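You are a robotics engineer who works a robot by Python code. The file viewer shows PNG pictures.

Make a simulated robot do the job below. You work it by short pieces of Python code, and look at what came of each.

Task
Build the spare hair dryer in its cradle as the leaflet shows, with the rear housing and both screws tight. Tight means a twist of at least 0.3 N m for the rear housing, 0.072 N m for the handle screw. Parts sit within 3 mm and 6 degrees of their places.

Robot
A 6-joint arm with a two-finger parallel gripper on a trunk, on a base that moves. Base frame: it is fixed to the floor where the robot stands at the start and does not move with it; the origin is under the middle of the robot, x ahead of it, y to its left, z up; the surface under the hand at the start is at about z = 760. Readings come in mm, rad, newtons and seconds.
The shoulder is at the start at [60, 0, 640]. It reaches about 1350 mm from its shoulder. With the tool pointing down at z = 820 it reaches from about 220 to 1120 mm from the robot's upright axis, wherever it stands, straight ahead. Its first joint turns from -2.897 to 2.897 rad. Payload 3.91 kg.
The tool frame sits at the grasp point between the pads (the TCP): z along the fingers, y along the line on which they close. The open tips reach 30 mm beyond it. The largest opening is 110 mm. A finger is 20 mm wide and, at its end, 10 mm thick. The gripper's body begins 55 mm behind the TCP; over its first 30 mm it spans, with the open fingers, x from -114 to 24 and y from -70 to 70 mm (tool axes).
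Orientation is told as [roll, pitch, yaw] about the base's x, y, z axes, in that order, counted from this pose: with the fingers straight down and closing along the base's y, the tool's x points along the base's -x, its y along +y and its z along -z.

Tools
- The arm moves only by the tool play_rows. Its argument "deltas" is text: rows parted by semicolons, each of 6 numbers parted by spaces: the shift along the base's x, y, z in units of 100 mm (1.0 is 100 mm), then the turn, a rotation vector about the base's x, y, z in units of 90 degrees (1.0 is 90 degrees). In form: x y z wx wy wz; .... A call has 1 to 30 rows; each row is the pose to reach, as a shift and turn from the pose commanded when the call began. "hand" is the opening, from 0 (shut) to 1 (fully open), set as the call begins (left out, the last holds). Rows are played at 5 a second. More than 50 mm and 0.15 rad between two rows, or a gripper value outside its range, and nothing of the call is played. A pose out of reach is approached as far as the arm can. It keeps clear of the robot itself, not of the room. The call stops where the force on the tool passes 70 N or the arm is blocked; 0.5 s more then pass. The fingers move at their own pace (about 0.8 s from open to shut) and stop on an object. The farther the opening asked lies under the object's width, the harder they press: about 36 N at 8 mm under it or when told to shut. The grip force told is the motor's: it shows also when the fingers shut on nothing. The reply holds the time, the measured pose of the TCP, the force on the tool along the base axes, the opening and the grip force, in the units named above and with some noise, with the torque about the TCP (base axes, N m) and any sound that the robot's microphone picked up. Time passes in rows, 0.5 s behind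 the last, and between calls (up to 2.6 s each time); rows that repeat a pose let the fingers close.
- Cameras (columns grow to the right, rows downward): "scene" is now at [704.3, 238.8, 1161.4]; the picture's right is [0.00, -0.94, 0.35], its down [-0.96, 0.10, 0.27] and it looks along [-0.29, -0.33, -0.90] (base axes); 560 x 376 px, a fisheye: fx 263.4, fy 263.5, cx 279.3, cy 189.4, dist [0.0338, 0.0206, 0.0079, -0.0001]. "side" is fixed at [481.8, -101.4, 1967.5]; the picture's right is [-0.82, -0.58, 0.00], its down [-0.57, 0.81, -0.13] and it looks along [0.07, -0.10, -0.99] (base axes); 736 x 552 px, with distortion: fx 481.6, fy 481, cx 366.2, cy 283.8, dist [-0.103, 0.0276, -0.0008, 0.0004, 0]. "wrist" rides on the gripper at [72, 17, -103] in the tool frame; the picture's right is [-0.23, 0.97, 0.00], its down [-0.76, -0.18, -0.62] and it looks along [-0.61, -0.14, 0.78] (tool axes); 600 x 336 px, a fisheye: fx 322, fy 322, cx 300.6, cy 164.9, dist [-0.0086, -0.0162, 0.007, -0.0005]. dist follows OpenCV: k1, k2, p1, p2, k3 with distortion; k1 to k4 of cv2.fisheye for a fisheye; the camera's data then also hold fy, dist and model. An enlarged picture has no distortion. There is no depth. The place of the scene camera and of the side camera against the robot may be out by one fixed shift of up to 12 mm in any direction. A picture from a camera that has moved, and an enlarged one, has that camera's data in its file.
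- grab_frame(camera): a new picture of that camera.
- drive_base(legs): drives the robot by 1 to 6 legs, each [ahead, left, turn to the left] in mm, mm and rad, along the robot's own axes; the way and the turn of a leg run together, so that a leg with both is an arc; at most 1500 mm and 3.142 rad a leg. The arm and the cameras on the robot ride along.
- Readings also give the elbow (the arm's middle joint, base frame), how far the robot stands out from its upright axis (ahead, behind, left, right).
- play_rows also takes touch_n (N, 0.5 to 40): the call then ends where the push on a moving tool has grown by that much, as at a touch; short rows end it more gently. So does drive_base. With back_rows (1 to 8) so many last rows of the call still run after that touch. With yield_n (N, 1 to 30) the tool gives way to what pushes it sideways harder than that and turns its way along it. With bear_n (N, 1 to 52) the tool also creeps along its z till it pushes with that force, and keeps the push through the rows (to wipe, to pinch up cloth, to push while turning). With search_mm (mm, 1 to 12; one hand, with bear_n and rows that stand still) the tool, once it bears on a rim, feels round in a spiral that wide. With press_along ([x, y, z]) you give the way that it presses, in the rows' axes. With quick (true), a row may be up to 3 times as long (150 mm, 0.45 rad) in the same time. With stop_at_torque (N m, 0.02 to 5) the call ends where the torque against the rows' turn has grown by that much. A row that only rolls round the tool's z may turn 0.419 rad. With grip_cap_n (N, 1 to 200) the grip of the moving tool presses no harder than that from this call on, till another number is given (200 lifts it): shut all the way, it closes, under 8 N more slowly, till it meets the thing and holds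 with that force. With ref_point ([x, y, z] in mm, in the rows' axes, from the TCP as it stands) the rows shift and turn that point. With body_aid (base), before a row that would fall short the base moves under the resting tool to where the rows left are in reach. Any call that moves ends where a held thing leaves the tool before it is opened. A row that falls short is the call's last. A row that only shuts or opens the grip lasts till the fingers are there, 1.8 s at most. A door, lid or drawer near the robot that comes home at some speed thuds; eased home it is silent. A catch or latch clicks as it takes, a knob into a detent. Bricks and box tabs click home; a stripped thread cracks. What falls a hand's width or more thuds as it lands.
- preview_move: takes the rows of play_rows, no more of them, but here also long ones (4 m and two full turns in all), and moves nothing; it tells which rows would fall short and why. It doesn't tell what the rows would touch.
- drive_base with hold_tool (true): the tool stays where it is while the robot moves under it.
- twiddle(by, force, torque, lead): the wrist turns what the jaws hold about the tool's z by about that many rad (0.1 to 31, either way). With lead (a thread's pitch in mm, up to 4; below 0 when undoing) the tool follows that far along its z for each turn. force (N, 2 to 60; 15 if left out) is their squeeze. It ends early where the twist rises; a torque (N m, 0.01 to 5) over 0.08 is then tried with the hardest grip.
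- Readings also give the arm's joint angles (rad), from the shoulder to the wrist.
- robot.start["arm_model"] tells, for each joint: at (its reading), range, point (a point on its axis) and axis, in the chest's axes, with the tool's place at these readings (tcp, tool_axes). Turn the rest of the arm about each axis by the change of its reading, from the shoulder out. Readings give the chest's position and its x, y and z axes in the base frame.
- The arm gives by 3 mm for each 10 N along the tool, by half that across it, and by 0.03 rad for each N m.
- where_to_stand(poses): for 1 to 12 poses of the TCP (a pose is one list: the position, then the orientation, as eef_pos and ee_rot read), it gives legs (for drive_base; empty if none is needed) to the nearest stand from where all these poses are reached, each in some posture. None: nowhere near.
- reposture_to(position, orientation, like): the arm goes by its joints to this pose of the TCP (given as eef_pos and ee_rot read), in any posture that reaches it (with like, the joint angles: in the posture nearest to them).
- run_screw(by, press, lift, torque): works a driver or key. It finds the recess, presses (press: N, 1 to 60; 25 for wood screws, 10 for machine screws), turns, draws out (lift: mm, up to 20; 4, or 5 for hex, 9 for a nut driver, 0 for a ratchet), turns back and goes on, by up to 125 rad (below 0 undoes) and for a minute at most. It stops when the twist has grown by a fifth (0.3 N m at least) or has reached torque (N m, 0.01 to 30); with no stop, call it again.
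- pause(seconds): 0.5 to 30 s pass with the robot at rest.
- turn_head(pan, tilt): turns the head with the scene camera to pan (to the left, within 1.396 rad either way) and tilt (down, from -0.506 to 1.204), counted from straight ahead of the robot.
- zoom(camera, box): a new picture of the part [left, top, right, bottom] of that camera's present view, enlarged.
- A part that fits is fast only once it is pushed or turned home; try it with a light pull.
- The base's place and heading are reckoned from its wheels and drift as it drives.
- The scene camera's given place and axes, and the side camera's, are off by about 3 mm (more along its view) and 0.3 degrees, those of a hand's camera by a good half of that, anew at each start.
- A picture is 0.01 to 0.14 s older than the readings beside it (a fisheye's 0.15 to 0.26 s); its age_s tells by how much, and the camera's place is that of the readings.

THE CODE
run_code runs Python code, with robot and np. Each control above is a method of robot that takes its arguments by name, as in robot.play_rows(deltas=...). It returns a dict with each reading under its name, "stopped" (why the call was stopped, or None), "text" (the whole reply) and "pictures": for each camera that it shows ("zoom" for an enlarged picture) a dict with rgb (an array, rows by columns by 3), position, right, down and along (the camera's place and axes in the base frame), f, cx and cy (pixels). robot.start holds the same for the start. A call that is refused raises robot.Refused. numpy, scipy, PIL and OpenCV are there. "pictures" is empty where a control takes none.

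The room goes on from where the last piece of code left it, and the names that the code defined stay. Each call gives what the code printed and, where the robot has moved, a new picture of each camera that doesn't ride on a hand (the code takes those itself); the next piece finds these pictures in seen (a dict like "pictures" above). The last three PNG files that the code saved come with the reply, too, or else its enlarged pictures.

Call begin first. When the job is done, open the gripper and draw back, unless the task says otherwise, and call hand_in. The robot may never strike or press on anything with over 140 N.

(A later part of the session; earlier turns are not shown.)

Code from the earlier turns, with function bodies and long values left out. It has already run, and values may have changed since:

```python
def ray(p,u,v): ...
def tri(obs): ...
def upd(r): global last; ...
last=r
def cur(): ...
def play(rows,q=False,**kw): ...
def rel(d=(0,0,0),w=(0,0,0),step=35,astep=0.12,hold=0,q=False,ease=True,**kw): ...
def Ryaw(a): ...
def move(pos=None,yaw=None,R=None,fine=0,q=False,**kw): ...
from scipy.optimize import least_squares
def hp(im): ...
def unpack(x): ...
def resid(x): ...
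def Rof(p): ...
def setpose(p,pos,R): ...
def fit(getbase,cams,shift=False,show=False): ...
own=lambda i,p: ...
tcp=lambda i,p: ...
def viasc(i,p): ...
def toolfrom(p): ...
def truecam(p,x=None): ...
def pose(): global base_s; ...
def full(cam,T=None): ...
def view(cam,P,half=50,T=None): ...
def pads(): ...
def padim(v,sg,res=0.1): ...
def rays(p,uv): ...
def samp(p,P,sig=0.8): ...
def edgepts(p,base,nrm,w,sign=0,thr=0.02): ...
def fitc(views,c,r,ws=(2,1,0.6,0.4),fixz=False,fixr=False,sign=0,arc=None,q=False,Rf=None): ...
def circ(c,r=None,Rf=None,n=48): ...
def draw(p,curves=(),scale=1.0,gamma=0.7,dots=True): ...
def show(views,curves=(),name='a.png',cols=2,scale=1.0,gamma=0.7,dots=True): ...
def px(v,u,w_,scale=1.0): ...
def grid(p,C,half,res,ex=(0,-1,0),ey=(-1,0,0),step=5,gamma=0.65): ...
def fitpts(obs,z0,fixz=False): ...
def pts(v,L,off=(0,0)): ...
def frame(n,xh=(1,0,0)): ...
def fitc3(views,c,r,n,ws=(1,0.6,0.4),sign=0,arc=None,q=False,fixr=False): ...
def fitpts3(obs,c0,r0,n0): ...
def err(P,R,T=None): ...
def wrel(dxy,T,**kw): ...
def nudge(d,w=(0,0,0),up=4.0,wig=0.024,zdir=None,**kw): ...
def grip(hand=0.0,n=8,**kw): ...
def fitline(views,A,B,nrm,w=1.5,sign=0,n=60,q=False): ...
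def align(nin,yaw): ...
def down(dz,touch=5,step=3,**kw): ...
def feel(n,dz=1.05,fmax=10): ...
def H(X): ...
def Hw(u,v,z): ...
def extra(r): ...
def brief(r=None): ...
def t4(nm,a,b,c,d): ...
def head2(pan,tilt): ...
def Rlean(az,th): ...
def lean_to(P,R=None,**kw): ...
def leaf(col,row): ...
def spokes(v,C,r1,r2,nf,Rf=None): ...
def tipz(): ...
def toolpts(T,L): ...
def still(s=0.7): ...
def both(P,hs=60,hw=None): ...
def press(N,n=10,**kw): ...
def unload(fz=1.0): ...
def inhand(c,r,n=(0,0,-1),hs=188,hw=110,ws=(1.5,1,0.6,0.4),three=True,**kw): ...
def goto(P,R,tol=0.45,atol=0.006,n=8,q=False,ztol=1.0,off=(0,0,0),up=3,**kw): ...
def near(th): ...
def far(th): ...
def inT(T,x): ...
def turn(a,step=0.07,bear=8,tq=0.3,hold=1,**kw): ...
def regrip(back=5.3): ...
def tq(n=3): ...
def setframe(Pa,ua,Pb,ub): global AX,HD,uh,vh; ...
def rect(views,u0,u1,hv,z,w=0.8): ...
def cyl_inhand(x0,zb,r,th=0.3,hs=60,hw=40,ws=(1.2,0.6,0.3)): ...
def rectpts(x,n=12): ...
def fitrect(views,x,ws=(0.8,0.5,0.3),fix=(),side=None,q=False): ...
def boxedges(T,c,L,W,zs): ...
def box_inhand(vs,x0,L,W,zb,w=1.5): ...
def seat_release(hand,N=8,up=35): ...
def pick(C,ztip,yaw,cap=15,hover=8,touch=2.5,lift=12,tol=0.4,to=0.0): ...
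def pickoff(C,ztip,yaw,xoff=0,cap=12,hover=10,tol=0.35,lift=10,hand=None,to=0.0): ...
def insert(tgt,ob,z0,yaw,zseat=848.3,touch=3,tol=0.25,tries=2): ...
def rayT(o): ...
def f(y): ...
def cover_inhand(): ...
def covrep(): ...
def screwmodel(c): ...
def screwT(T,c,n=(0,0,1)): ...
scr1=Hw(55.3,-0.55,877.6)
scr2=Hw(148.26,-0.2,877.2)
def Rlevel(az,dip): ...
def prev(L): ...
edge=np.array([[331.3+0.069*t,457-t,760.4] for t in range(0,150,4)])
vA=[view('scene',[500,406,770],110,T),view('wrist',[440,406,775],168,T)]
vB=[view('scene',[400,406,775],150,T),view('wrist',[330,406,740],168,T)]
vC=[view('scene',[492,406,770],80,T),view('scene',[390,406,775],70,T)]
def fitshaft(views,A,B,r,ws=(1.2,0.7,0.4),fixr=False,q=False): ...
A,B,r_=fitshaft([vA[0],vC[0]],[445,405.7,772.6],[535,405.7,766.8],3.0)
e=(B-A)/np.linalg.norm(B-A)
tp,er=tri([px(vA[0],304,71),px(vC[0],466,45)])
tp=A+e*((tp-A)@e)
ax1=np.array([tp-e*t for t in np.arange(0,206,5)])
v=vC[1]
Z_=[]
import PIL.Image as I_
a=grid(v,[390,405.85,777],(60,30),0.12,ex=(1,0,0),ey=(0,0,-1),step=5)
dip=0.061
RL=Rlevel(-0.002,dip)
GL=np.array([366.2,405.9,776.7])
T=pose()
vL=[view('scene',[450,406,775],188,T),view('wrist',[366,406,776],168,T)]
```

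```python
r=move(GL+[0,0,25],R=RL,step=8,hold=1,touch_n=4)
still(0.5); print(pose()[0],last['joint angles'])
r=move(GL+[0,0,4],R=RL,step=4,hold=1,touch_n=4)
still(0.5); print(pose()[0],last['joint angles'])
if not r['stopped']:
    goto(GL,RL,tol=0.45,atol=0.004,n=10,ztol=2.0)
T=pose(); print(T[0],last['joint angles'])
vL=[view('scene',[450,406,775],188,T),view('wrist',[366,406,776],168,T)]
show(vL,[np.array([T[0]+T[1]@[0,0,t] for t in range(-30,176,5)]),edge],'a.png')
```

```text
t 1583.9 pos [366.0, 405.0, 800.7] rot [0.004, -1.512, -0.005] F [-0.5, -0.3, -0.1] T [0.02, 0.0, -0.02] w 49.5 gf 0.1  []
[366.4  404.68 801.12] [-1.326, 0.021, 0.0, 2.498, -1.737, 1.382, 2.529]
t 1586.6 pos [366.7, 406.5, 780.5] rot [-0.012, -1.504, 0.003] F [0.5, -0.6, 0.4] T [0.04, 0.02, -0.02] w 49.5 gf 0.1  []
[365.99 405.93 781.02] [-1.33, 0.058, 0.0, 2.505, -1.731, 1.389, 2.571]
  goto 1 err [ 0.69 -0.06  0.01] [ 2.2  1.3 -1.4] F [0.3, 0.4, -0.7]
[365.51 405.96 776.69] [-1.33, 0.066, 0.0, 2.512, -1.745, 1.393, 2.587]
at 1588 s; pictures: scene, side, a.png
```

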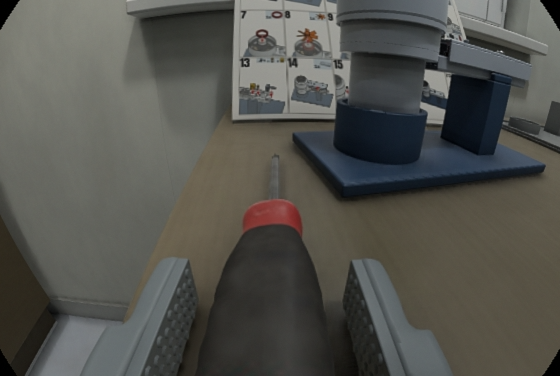

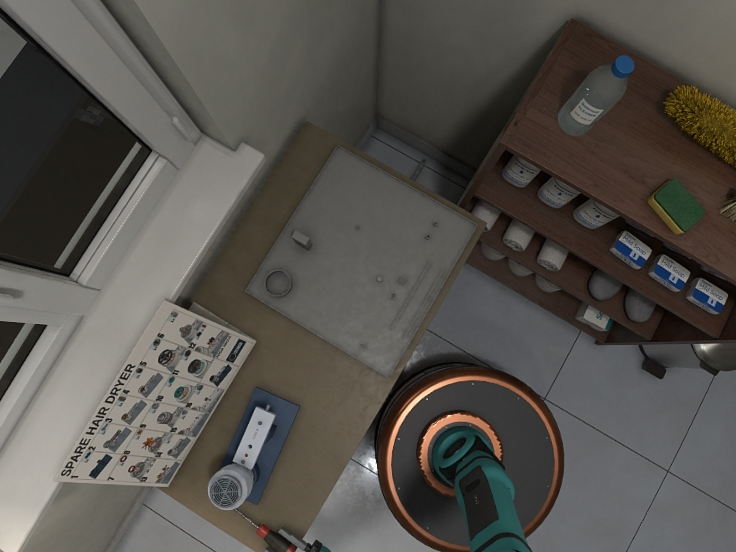

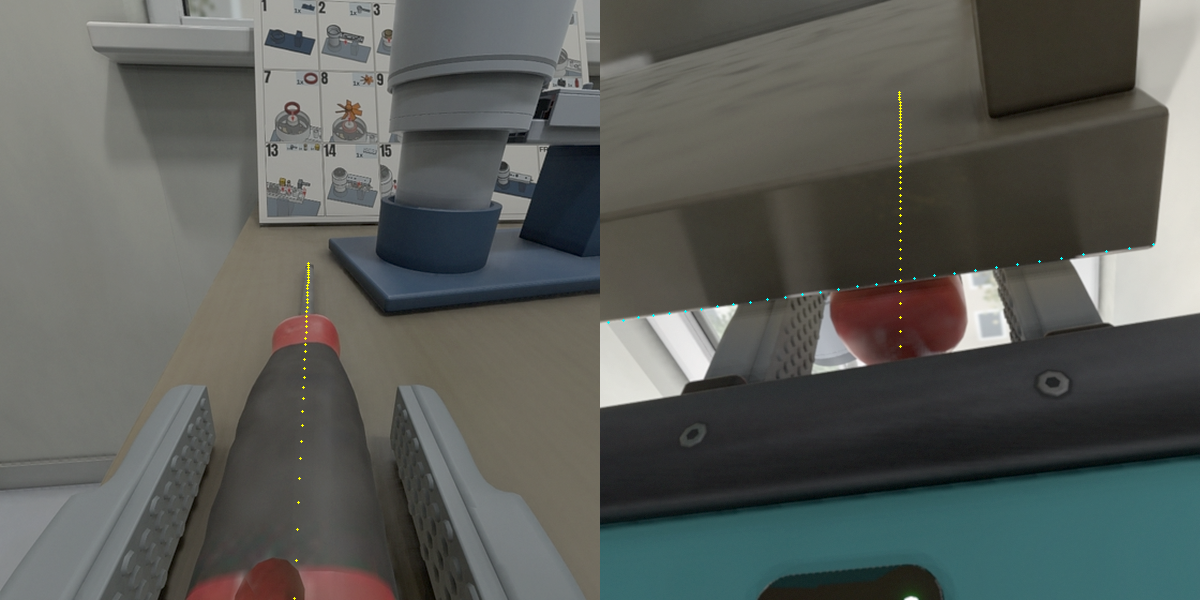

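```python
grip(0.0,8,grip_cap_n=200); still(0.5); TL=pose(); print(TL[0])
rel([0,0,40],step=4,hold=2)
rel([0,0,110],step=15,hold=2)
still(); T=pose(); C=T[0]+T[1]@[0,0,150]
vs=[view('scene',C,40,T),view('wrist',C,40,T)]
show(vs,[np.array([T[0]+T[1]@[0,0,t] for t in range(75,176,5)])],'a.png')
```

```text
t 1590.2 pos [364.9, 407.1, 776.7] rot [0.004, -1.508, -0.005] F [0.6, 0.9, -0.1] T [0.01, -0.01, -0.01] w 32.7 gf 35.7  ['mean force: [0.08, -0.02, 0.1]']
[365.51 406.41 776.62]
t 1593.6 pos [366.1, 405.5, 817.9] rot [-0.019, -1.512, 0.017] F [-0.7, 0.9, -0.9] T [0.04, 0.01, -0.01] w 32.7 gf 35.9  ['mean force: [0.19, -0.16, -1.21]']
t 1596.1 pos [366.4, 406.3, 927.2] rot [-0.026, -1.511, 0.027] F [0.8, -0.5, -1.2] T [0.01, 0.03, 0.02] w 32.7 gf 36.4  ['mean force: [0.01, 0.67, -0.43]']
at 1597 s; pictures: scene, side, a.png
```

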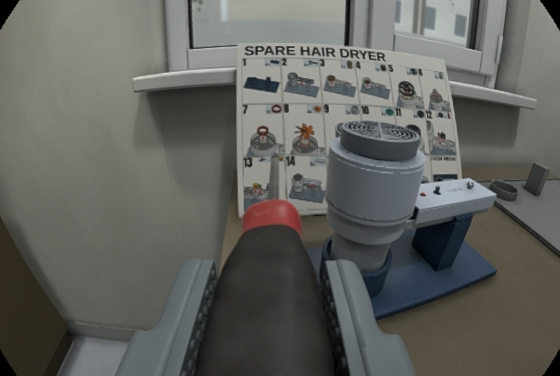

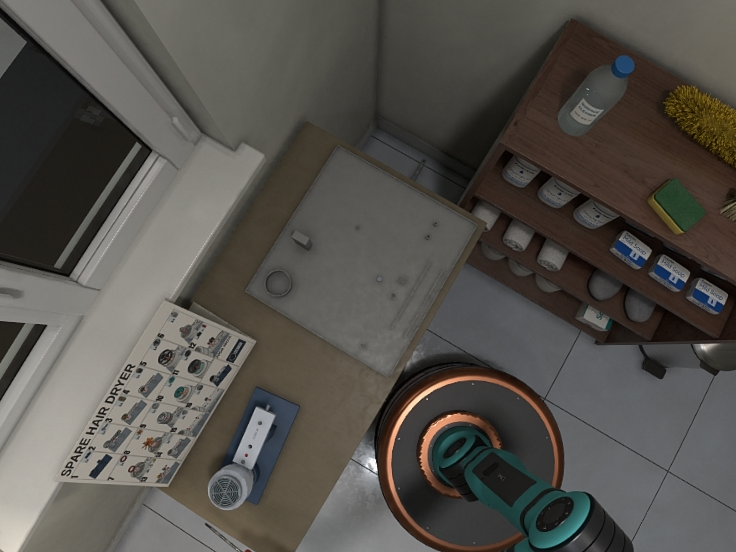

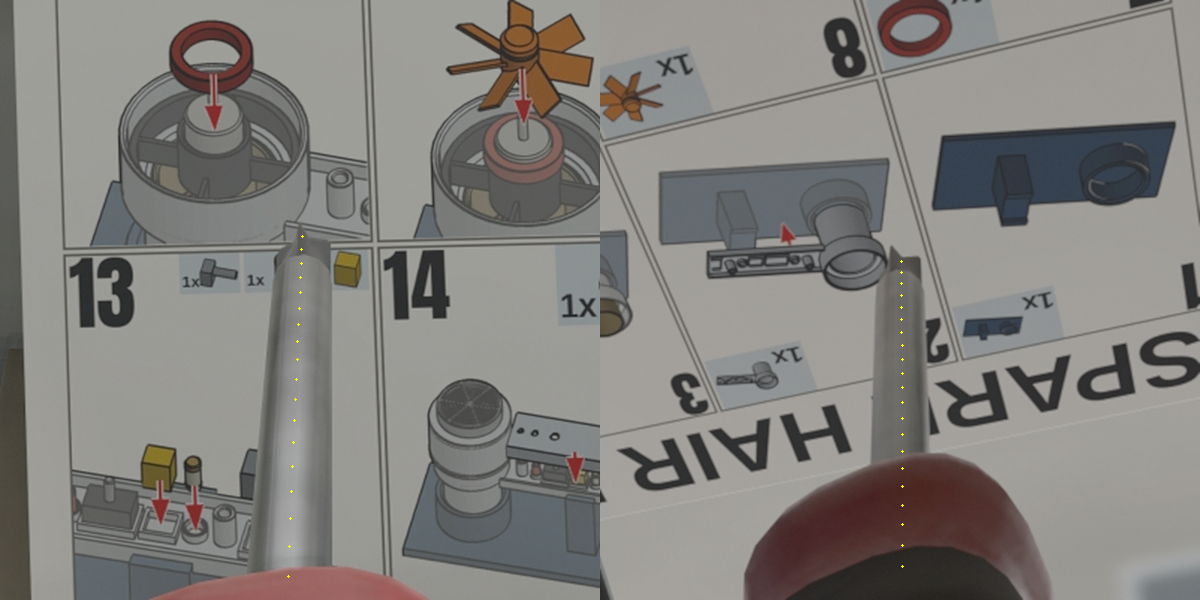

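```python
s,w=vs
X,er=tri([px(s,303,249),px(w,298.5,265)]); print('shoulder in hand',inT(T,X),er)
X,er=tri([px(s,330,240),px(w,277,273)]); print('flute',inT(T,X),er)
X,er=tri([px(s,276,257),px(w,320,257)]); print('flute',inT(T,X),er)
move([380,406,1090],R=RL,q=True,step=20)
move([400,400,1100],R=Rlevel(0,0.8),q=True,astep=0.08)
move([420,380,1130],R=Ryaw(0),hold=2,astep=0.08)
still(); T=pose(); C=T[0]+T[1]@[0,0,165]
vs=[view('scene',C,28,T),view('wrist',C,28,T)]
show(vs,[np.array([T[0]+T[1]@[0,0,t] for t in range(75,176,5)])],'a.png')
print(last['joint angles'])
```

```text
shoulder in hand [  0.52  -0.22 171.86] [0.11, 0.11]
flute [ -0.14  -3.23 173.11] [0.13, 0.13]
flute [  1.12   2.76 170.82] [0.11, 0.11]
t 1605.3 pos [420.6, 378.4, 1129.8] rot [0.007, -0.006, -0.006] F [0.0, 0.5, -0.2] T [0.0, -0.01, -0.03] w 32.7 gf 36.1  ['mean force: [0.09, 0.06, -0.9]']
[-0.813, -0.113, 0.0, 1.58, 0.0, 1.663, 0.817]
at 1606 s; pictures: scene, side, a.png
```

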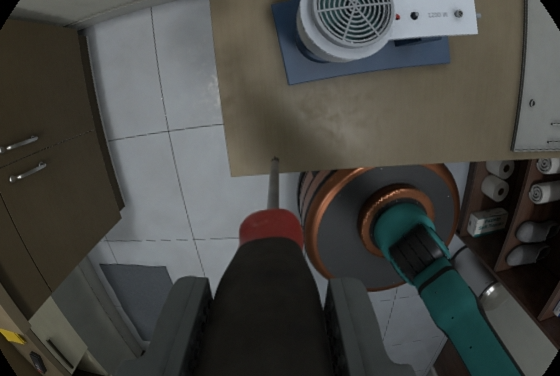

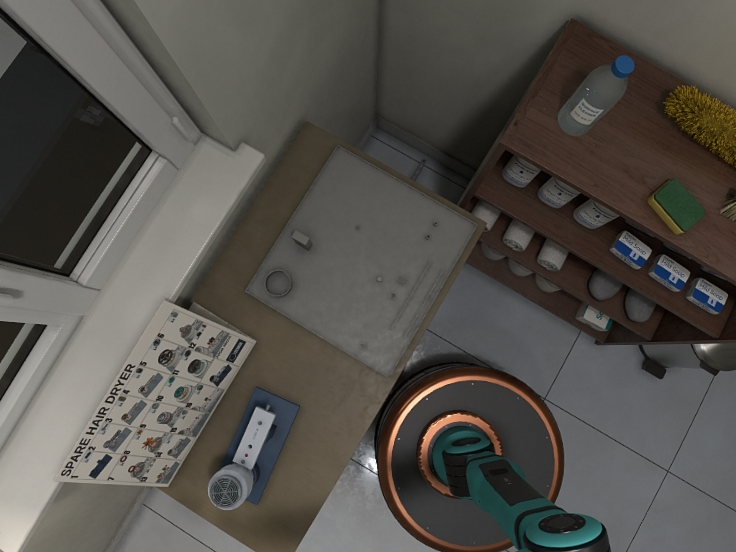

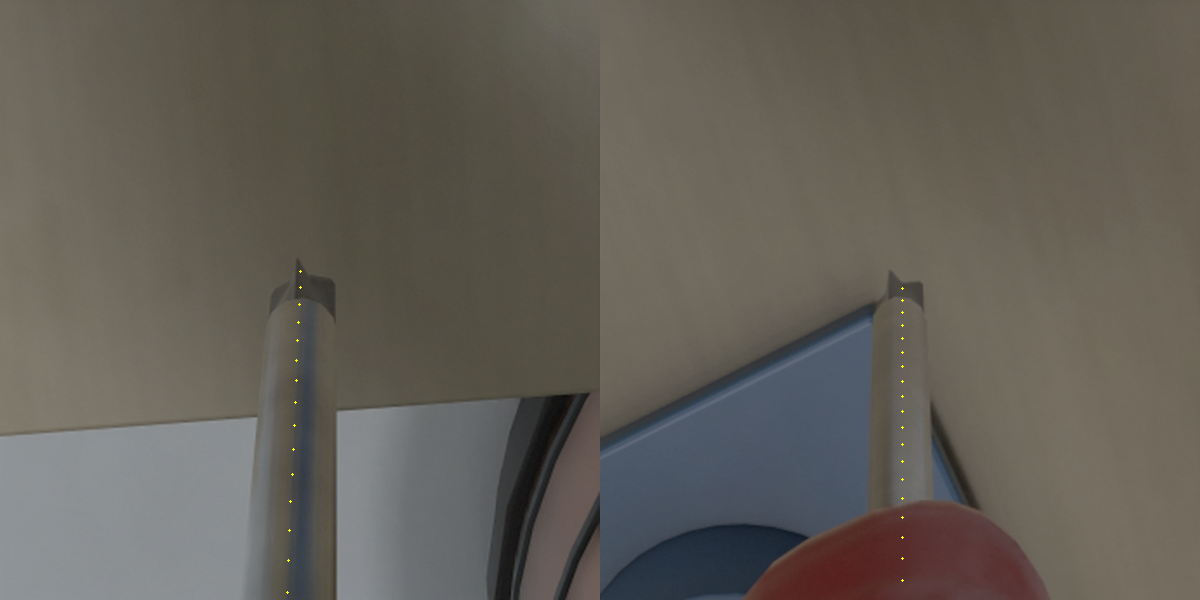

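```python
obD=np.array([0.5,-0.25,175.6]); Rh=Ryaw(HD)
move([440,250,1150],yaw=-0.7,q=True)
move(Hw(128,0,975)-Rh@obD,R=Rh,q=True)
move(Hw(128,0,905)-Rh@obD,R=Rh,hold=2,step=15)
v2=both(scr2,28,28)
v3=[view('scene',scr1,28),view('wrist',scr1,28)]
show(v2+v3,screwmodel(scr2)[:2]+screwmodel(scr1)[:2],'a.png')
```

```text
t 1612.2 pos [572.3, 194.5, 1080.7] rot [-0.003, -0.006, -1.361] F [-1.1, 0.1, -0.3] T [-0.01, 0.01, -0.01] w 32.7 gf 36.2  ['mean force: [0.16, -0.32, -0.74]']
at 1613 s; pictures: scene, side, a.png
```

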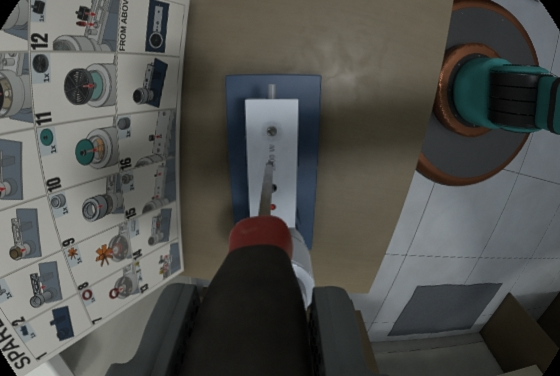

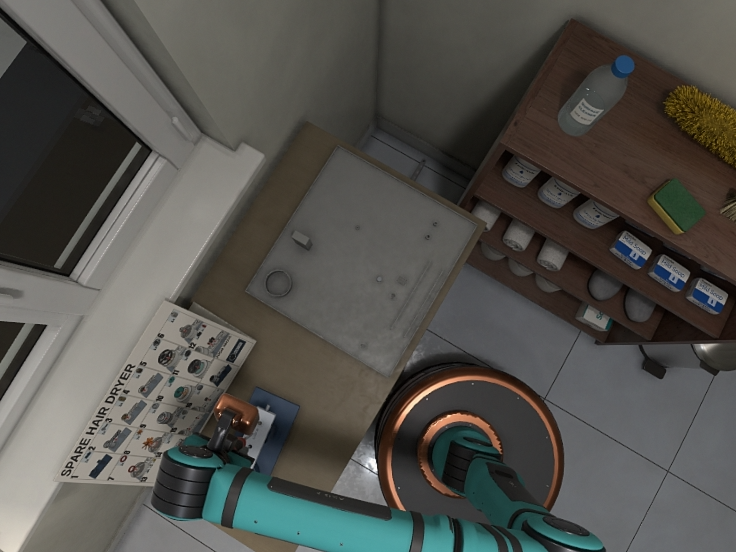

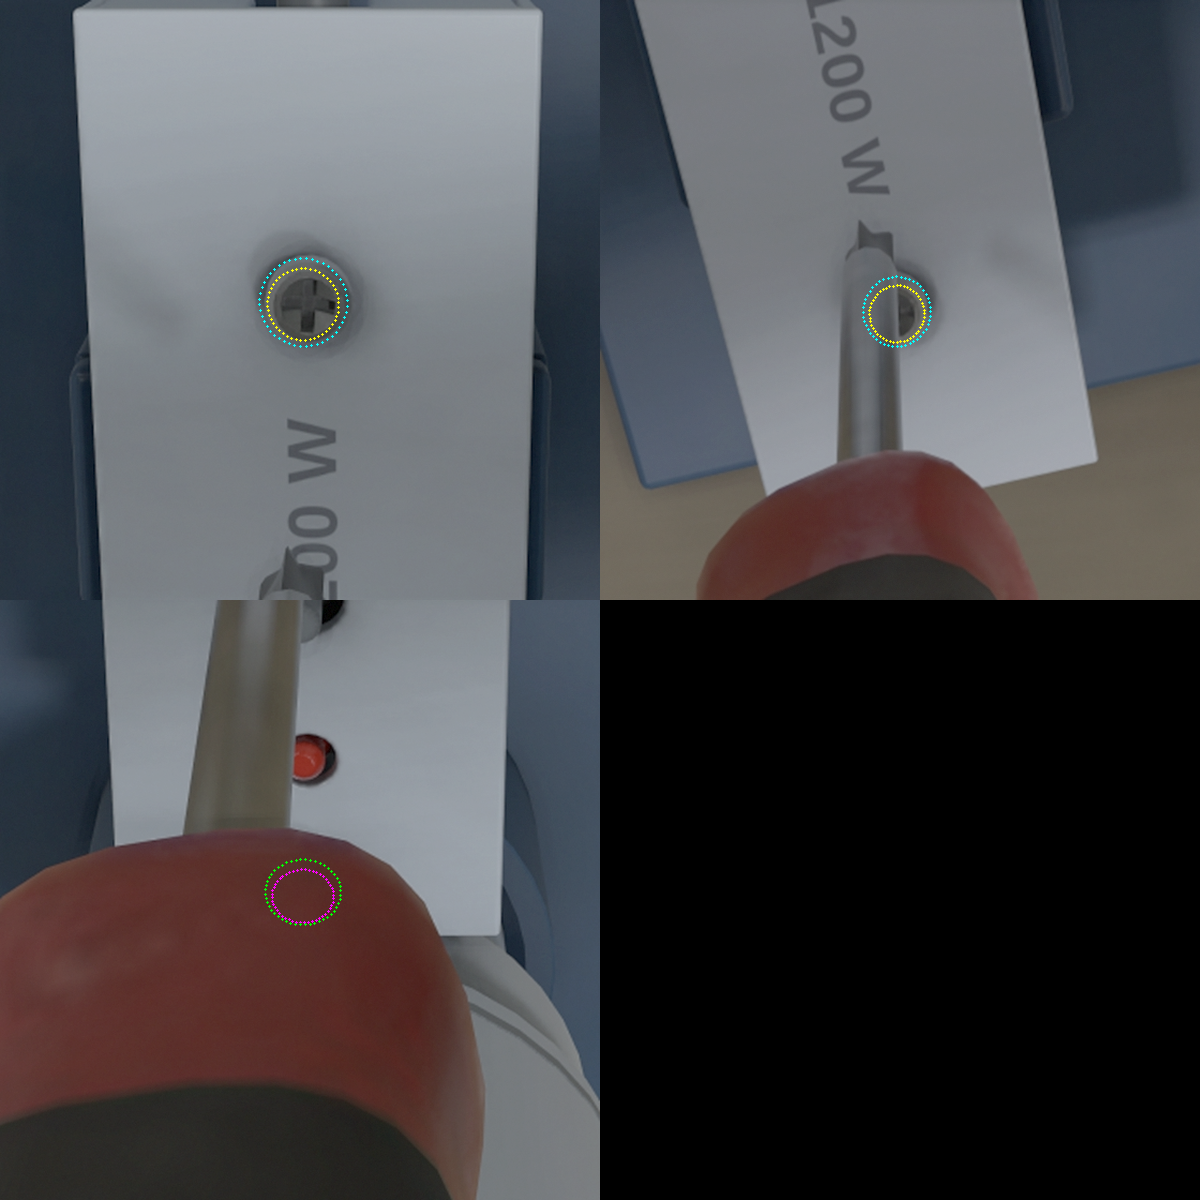

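```python
move(scr2+[0,0,14]-Rh@obD,R=Rh,step=8,q=True)
goto(scr2+[0,0,5.5],Rh,off=obD,tol=0.5,atol=0.008,step=4,n=8)
r=upd(robot.run_screw(by=12,press=10,lift=4,torque=0.1)); print(r['text'])
still(); T=pose(); print('tip',H(T[0]+T[1]@obD),T[1][:,2],last['joint angles'])
vs=[view('scene',scr2,28,T),view('wrist',scr2,28,T)]
show(vs,screwmodel(scr2)[:2],'a.png')
```

```text
goto 3 err [ 0.41 -0.11  0.42] [ 0.8 -1.1 -3.1] F [0.5, 0.3, -1.7]
time_s: 1673.0
eef_pos: [574.6, 175.5, 1049.9]
ee_rot: [0.005, 0.002, -0.703]
wrist_force: [0.2, 0.2, -0.5]
torque: [0.02, 0.0, -0.02]
grip_width: 32.7
gripper_force: 35.4
joint angles: [-0.325, -0.094, 0.0, 1.709, 0.003, 1.518, 1.028]
elbow: [48.5, -2.0, 1232.9]
robot x, y, heading: [0.8, 2.4, -0.0]
stands out: [683.0, 305.0, 305.0, 305.0]
chest position: [62.0, 0.8, 637.8]
chest axes: [[1.0, 0.0, -0.0025], [0.0, 1.0, -0.0005], [0.0025, 0.0005, 1.0]]
head pan, tilt: [-0.002, 0.422]
turned: 11.973
tip [148.33  -0.26 873.89] [ 0.    0.01 -1.  ] [-0.325, -0.094, 0.0, 1.709, 0.003, 1.518, 1.03]
at 1674 s; pictures: scene, side, a.png
```

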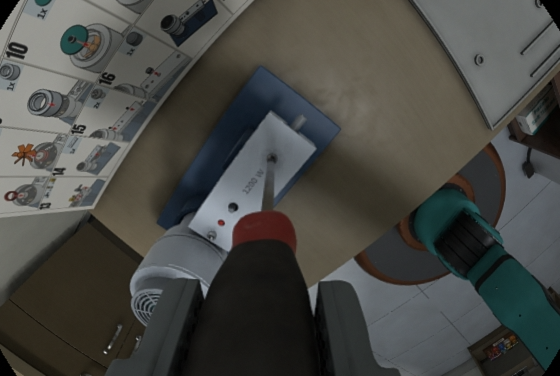

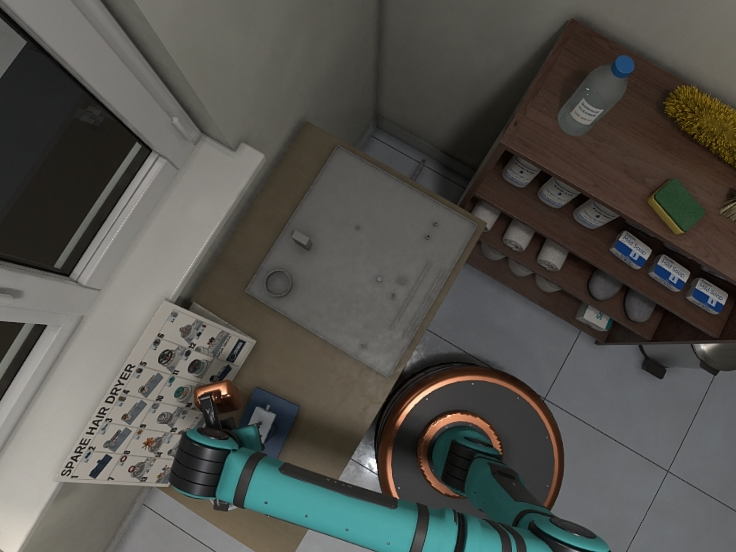

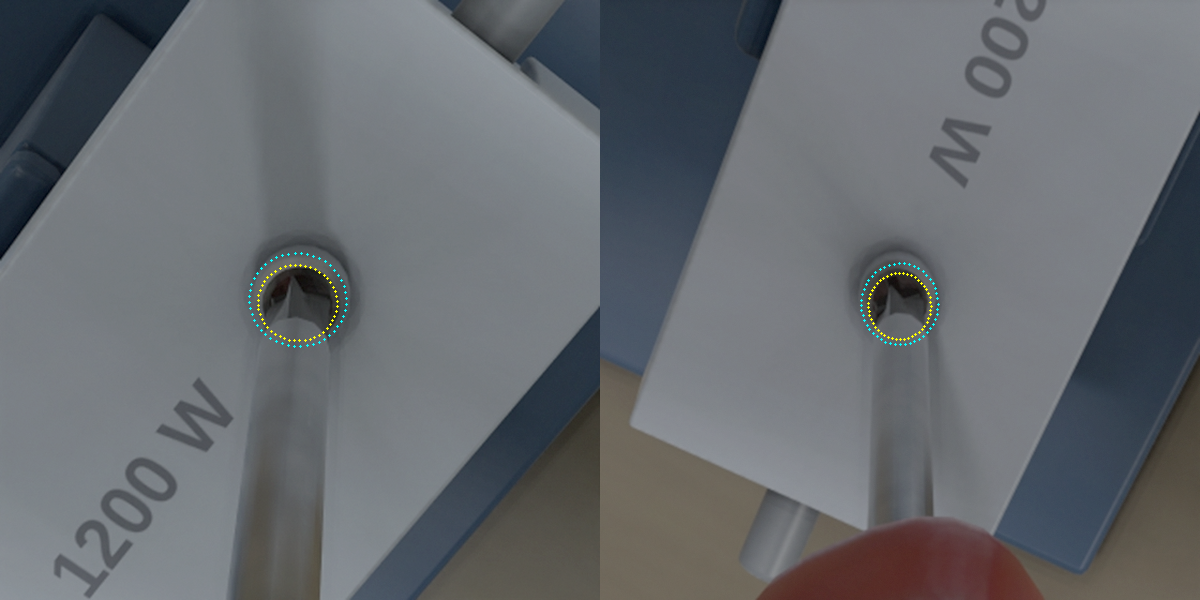

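```python
rel([0,0,10],step=3,hold=1,q=True)
move(Hw(148,22,884)-Rh@obD,R=Rh,hold=2,step=8,q=True)
v2=both(scr2,28,28)
show(v2,[circ(scr2-[0,0,1.5],3.65),circ(scr2-[0,0,2.4],4.5),circ(scr2-[0,0,5.5],4.5)],'a.png',scale=1.3)
```

```text
at 1678 s; pictures: scene, side, a.png
```

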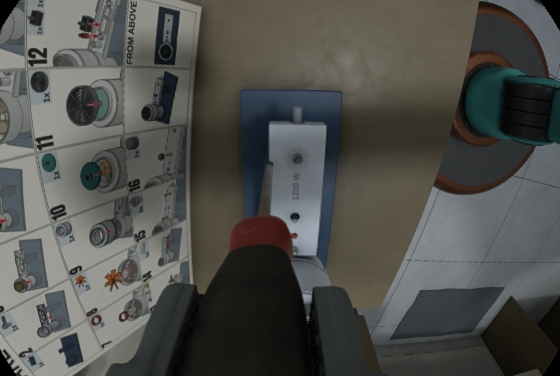

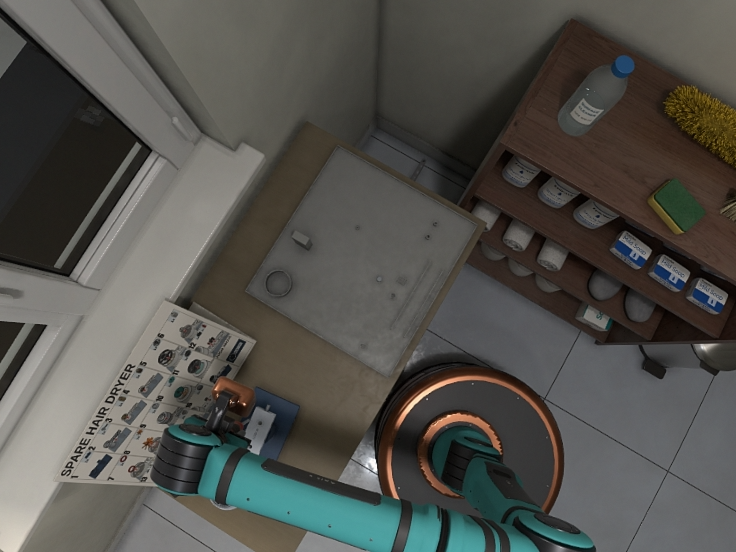

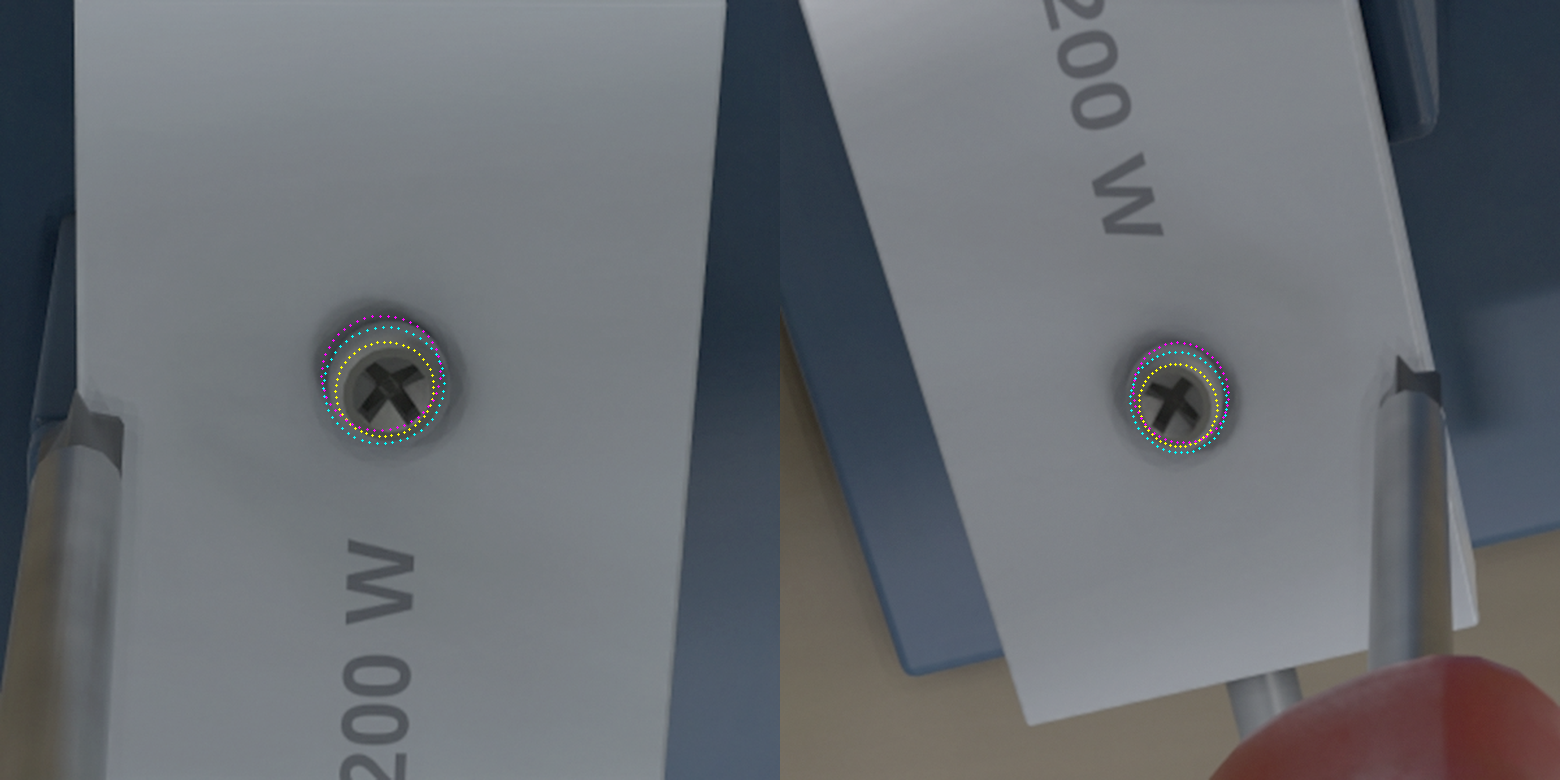

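```python
scr2=Hw(148.1,-0.45,875.8)
move(scr2+[0,0,10]-Rh@obD,R=Rh,step=8,q=True)
goto(scr2+[0,0,5.5],Rh,off=obD,tol=0.5,atol=0.008,step=4,n=8)
r=upd(robot.run_screw(by=20,press=10,lift=4,torque=0.1)); print(r['text'])
still(); T=pose(); print('tip',H(T[0]+T[1]@obD),T[1][:,2],last['joint angles'])
vs=[view('scene',scr2,28,T),view('wrist',scr2,28,T)]
show(vs,screwmodel(scr2)[:2],'a.png')
```

```text
goto 3 err [-0.03 -0.13 -0.32] [-1.2 -1.5 -2.3] F [-0.4, -0.1, -0.5]
time_s: 1731.7
eef_pos: [574.2, 175.4, 1046.0]
ee_rot: [-0.005, -0.007, 0.869]
wrist_force: [0.2, -0.7, 1.0]
torque: [-0.04, -0.04, 0.0]
grip_width: 32.7
gripper_force: 36.1
joint angles: [-0.328, -0.096, 0.0, 1.717, 0.0, 1.511, -0.541]
elbow: [49.2, -5.1, 1233.0]
robot x, y, heading: [0.8, 2.4, -0.0]
stands out: [672.0, 305.0, 305.0, 305.0]
chest position: [61.9, 0.7, 637.8]
chest axes: [[1.0, 0.0, -0.0024], [0.0, 1.0, -0.0005], [0.0024, 0.0005, 1.0]]
head pan, tilt: [-0.002, 0.422]
turned: 13.823
stopped: the twist has grown
tip [148.19  -0.68 870.6 ] [ 0.01  0.   -1.  ] [-0.328, -0.096, 0.0, 1.717, 0.0, 1.511, -0.541]
at 1732 s; pictures: scene, side, a.png
```

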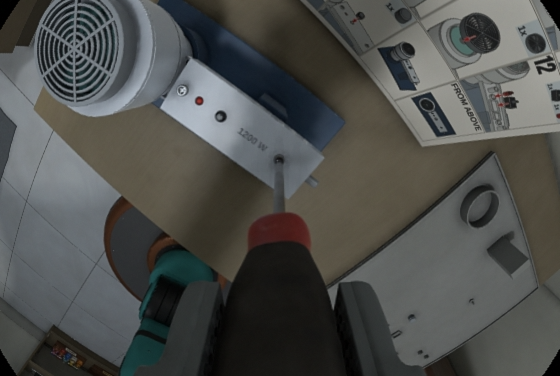

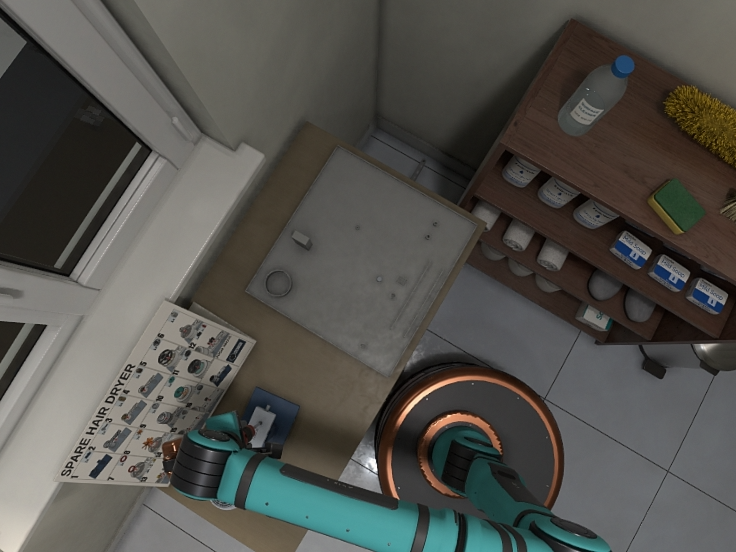

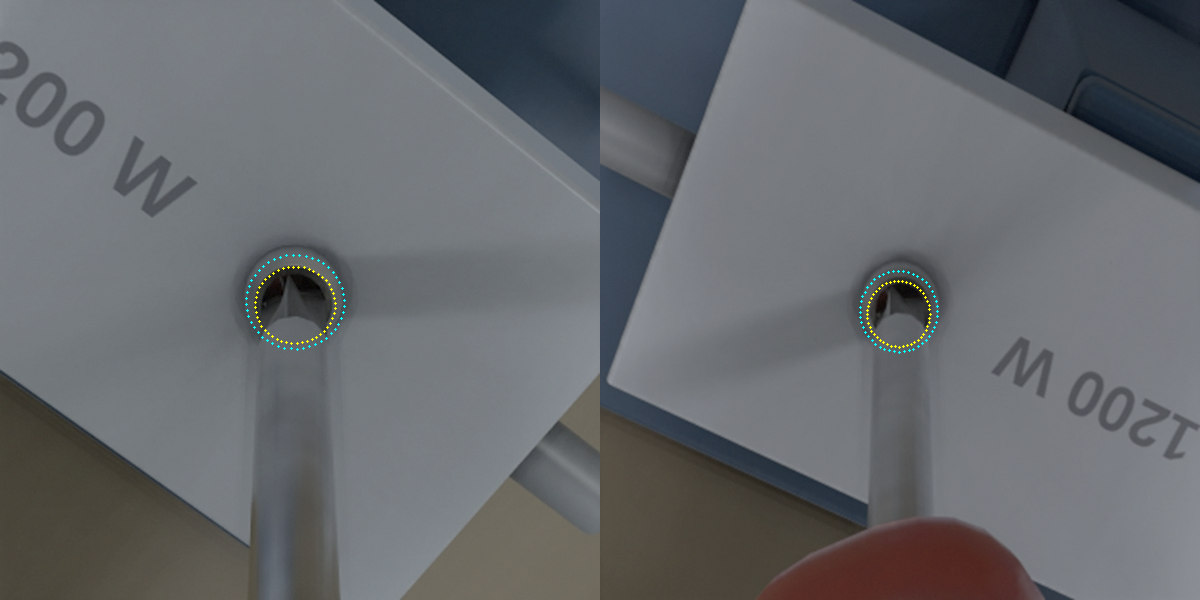

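```python
def tz(n=6):
    v=[];f=[]
    for i in range(n): r=still(0.5); v.append(r['torque']); f.append(r['wrist_force'])
    v=np.array(v);f=np.array(f); return v[:,2].mean(),f[:,2].mean(),v[:,2].std()/np.sqrt(n)
def yawnow():
    T=pose(); return np.arctan2(-T[1][1,0],-T[1][0,0]),T
def stepturn(a):
    z=cur()[1][:,2]; r=play([np.r_[0,0,0,z*a]]*2,q=True)
    if 'sound' in r['text'] or 'crack' in r['text']: print(r['text'])
    return r
play([np.zeros(6)]*10,bear_n=10)
print('base',np.round(tz(10),3)); y0,T=yawnow()
for i in range(10):
    stepturn(0.02); t=tz(5); y,T=yawnow(); print(round(y0-y,3),np.round(t,3),H(T[0]+T[1]@obD))
    if t[0]>0.085: break
```

```text
t 1734.6 pos [574.3, 175.0, 1046.0] rot [-0.003, -0.007, 0.869] F [0.0, 0.1, 11.5] T [-0.04, -0.09, 0.0] w 32.7 gf 35.4  ['mean force: [-0.09, 0.18, 8.1]']
base [ 0.   10.96  0.01]
0.018 [0.03 7.82 0.01] [148.15  -0.76 870.58]
0.042 [ 0.03 10.48  0.01] [148.16  -0.67 870.53]
0.058 [ 0.06 10.32  0.01] [148.11  -0.58 870.54]
0.081 [ 0.06 10.36  0.01] [148.04  -0.41 870.54]
0.097 [ 0.06 10.56  0.01] [148.04  -0.35 870.56]
0.119 [0.06 8.06 0.01] [147.98  -0.34 870.51]
0.135 [0.08 8.58 0.01] [148.01  -0.36 870.52]
0.155 [0.06 7.94 0.01] [147.98  -0.38 870.55]
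0.175 [ 0.08 10.82  0.01] [148.02  -0.44 870.48]
0.197 [ 0.07 10.72  0.  ] [148.05  -0.52 870.54]
at 1772 s; pictures: scene, side
```

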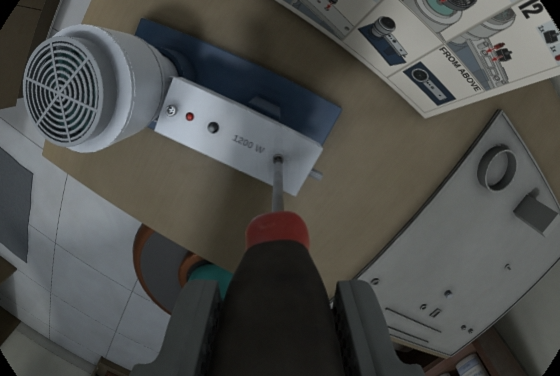

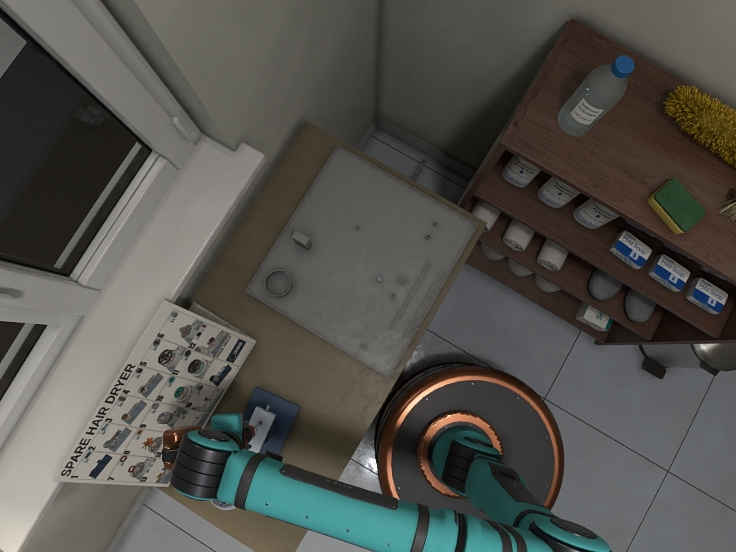

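```python
log=[]
for i in range(16):
    stepturn(0.04); t=tz(6); y,T=yawnow(); print('%.3f  tq %.3f  F %.1f'%(y0-y,t[0],t[1]),H(T[0]+T[1]@obD)); log.append((y0-y,t[0]))
    if t[0]>0.125 or (len(log)>1 and (log[-1][1]+log[-2][1])/2>0.108): break
print('%.4f %.1f %.4f'%tz(16))
T=pose(); vs=[view('scene',scr2,28,T),view('wrist',scr2,28,T)]
show(vs,[],'a.png')
```

```text
0.237  tq 0.070  F 10.4 [148.03  -0.57 870.51]
0.280  tq 0.077  F 8.3 [148.04  -0.64 870.46]
0.316  tq 0.090  F 7.7 [148.13  -0.64 870.47]
0.358  tq 0.085  F 8.3 [148.08  -0.69 870.46]
0.397  tq 0.107  F 10.6 [148.05  -0.76 870.44]
0.435  tq 0.102  F 8.0 [148.07  -0.8  870.45]
0.476  tq 0.092  F 10.8 [148.05  -0.73 870.43]
0.517  tq 0.107  F 10.3 [148.06  -0.77 870.41]
0.556  tq 0.102  F 10.9 [147.94  -0.81 870.5 ]
0.596  tq 0.120  F 11.0 [147.9   -0.81 870.49]
0.0750 10.7 0.0057
at 1816 s; pictures: scene, side, a.png
```

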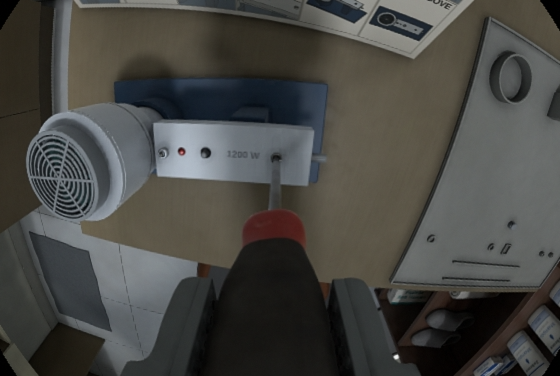

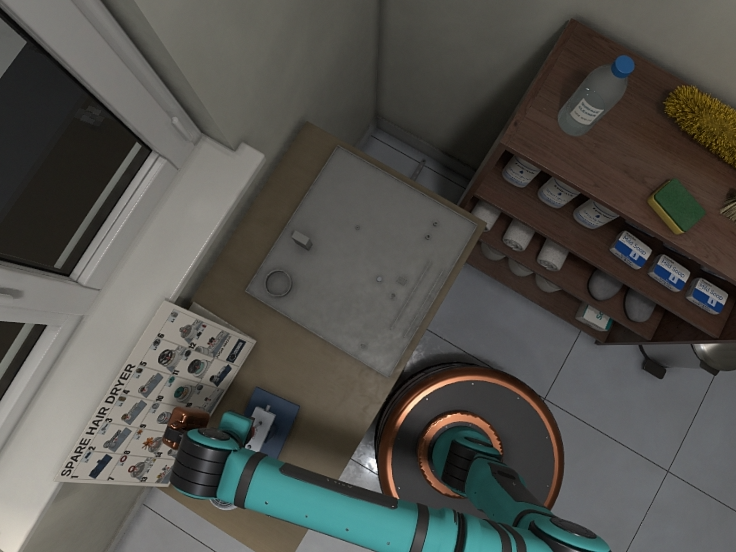

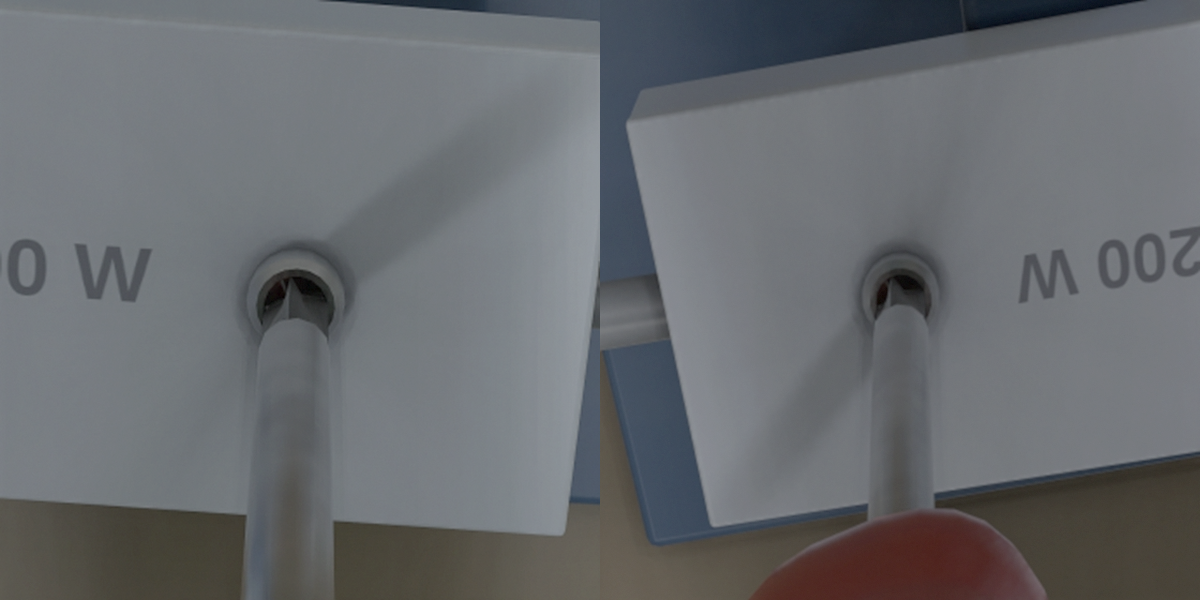

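```python
y2end=yawnow()[0]
stepturn(-0.015)
rel([0,0,16],step=3,hold=1,q=True)
move(Hw(148,0,895)-Rh@obD,R=Rh,q=True,step=8)
move(Hw(75,20,895)-Rh@obD,R=Rh,hold=2,step=10,q=True)
move(Hw(62,16,890)-Rh@obD,R=Rh,hold=2,step=5,touch_n=3)
v2=both(scr1,28,28)
v3=[view('scene',scr2,28),view('scene',Hw(70,0,870),45)]
show(v2+v3,screwmodel(scr1)[:2]+screwmodel(scr2-[0,0,1.7])[:3],'a.png')
```

```text
t 1826.3 pos [573.5, 263.8, 1064.2] rot [0.002, 0.0, -1.361] F [0.4, 1.1, -1.6] T [0.0, -0.01, -0.01] w 32.7 gf 35.7  ['mean force: [-0.35, -0.01, -1.06]']
at 1827 s; pictures: scene, side, a.png
```

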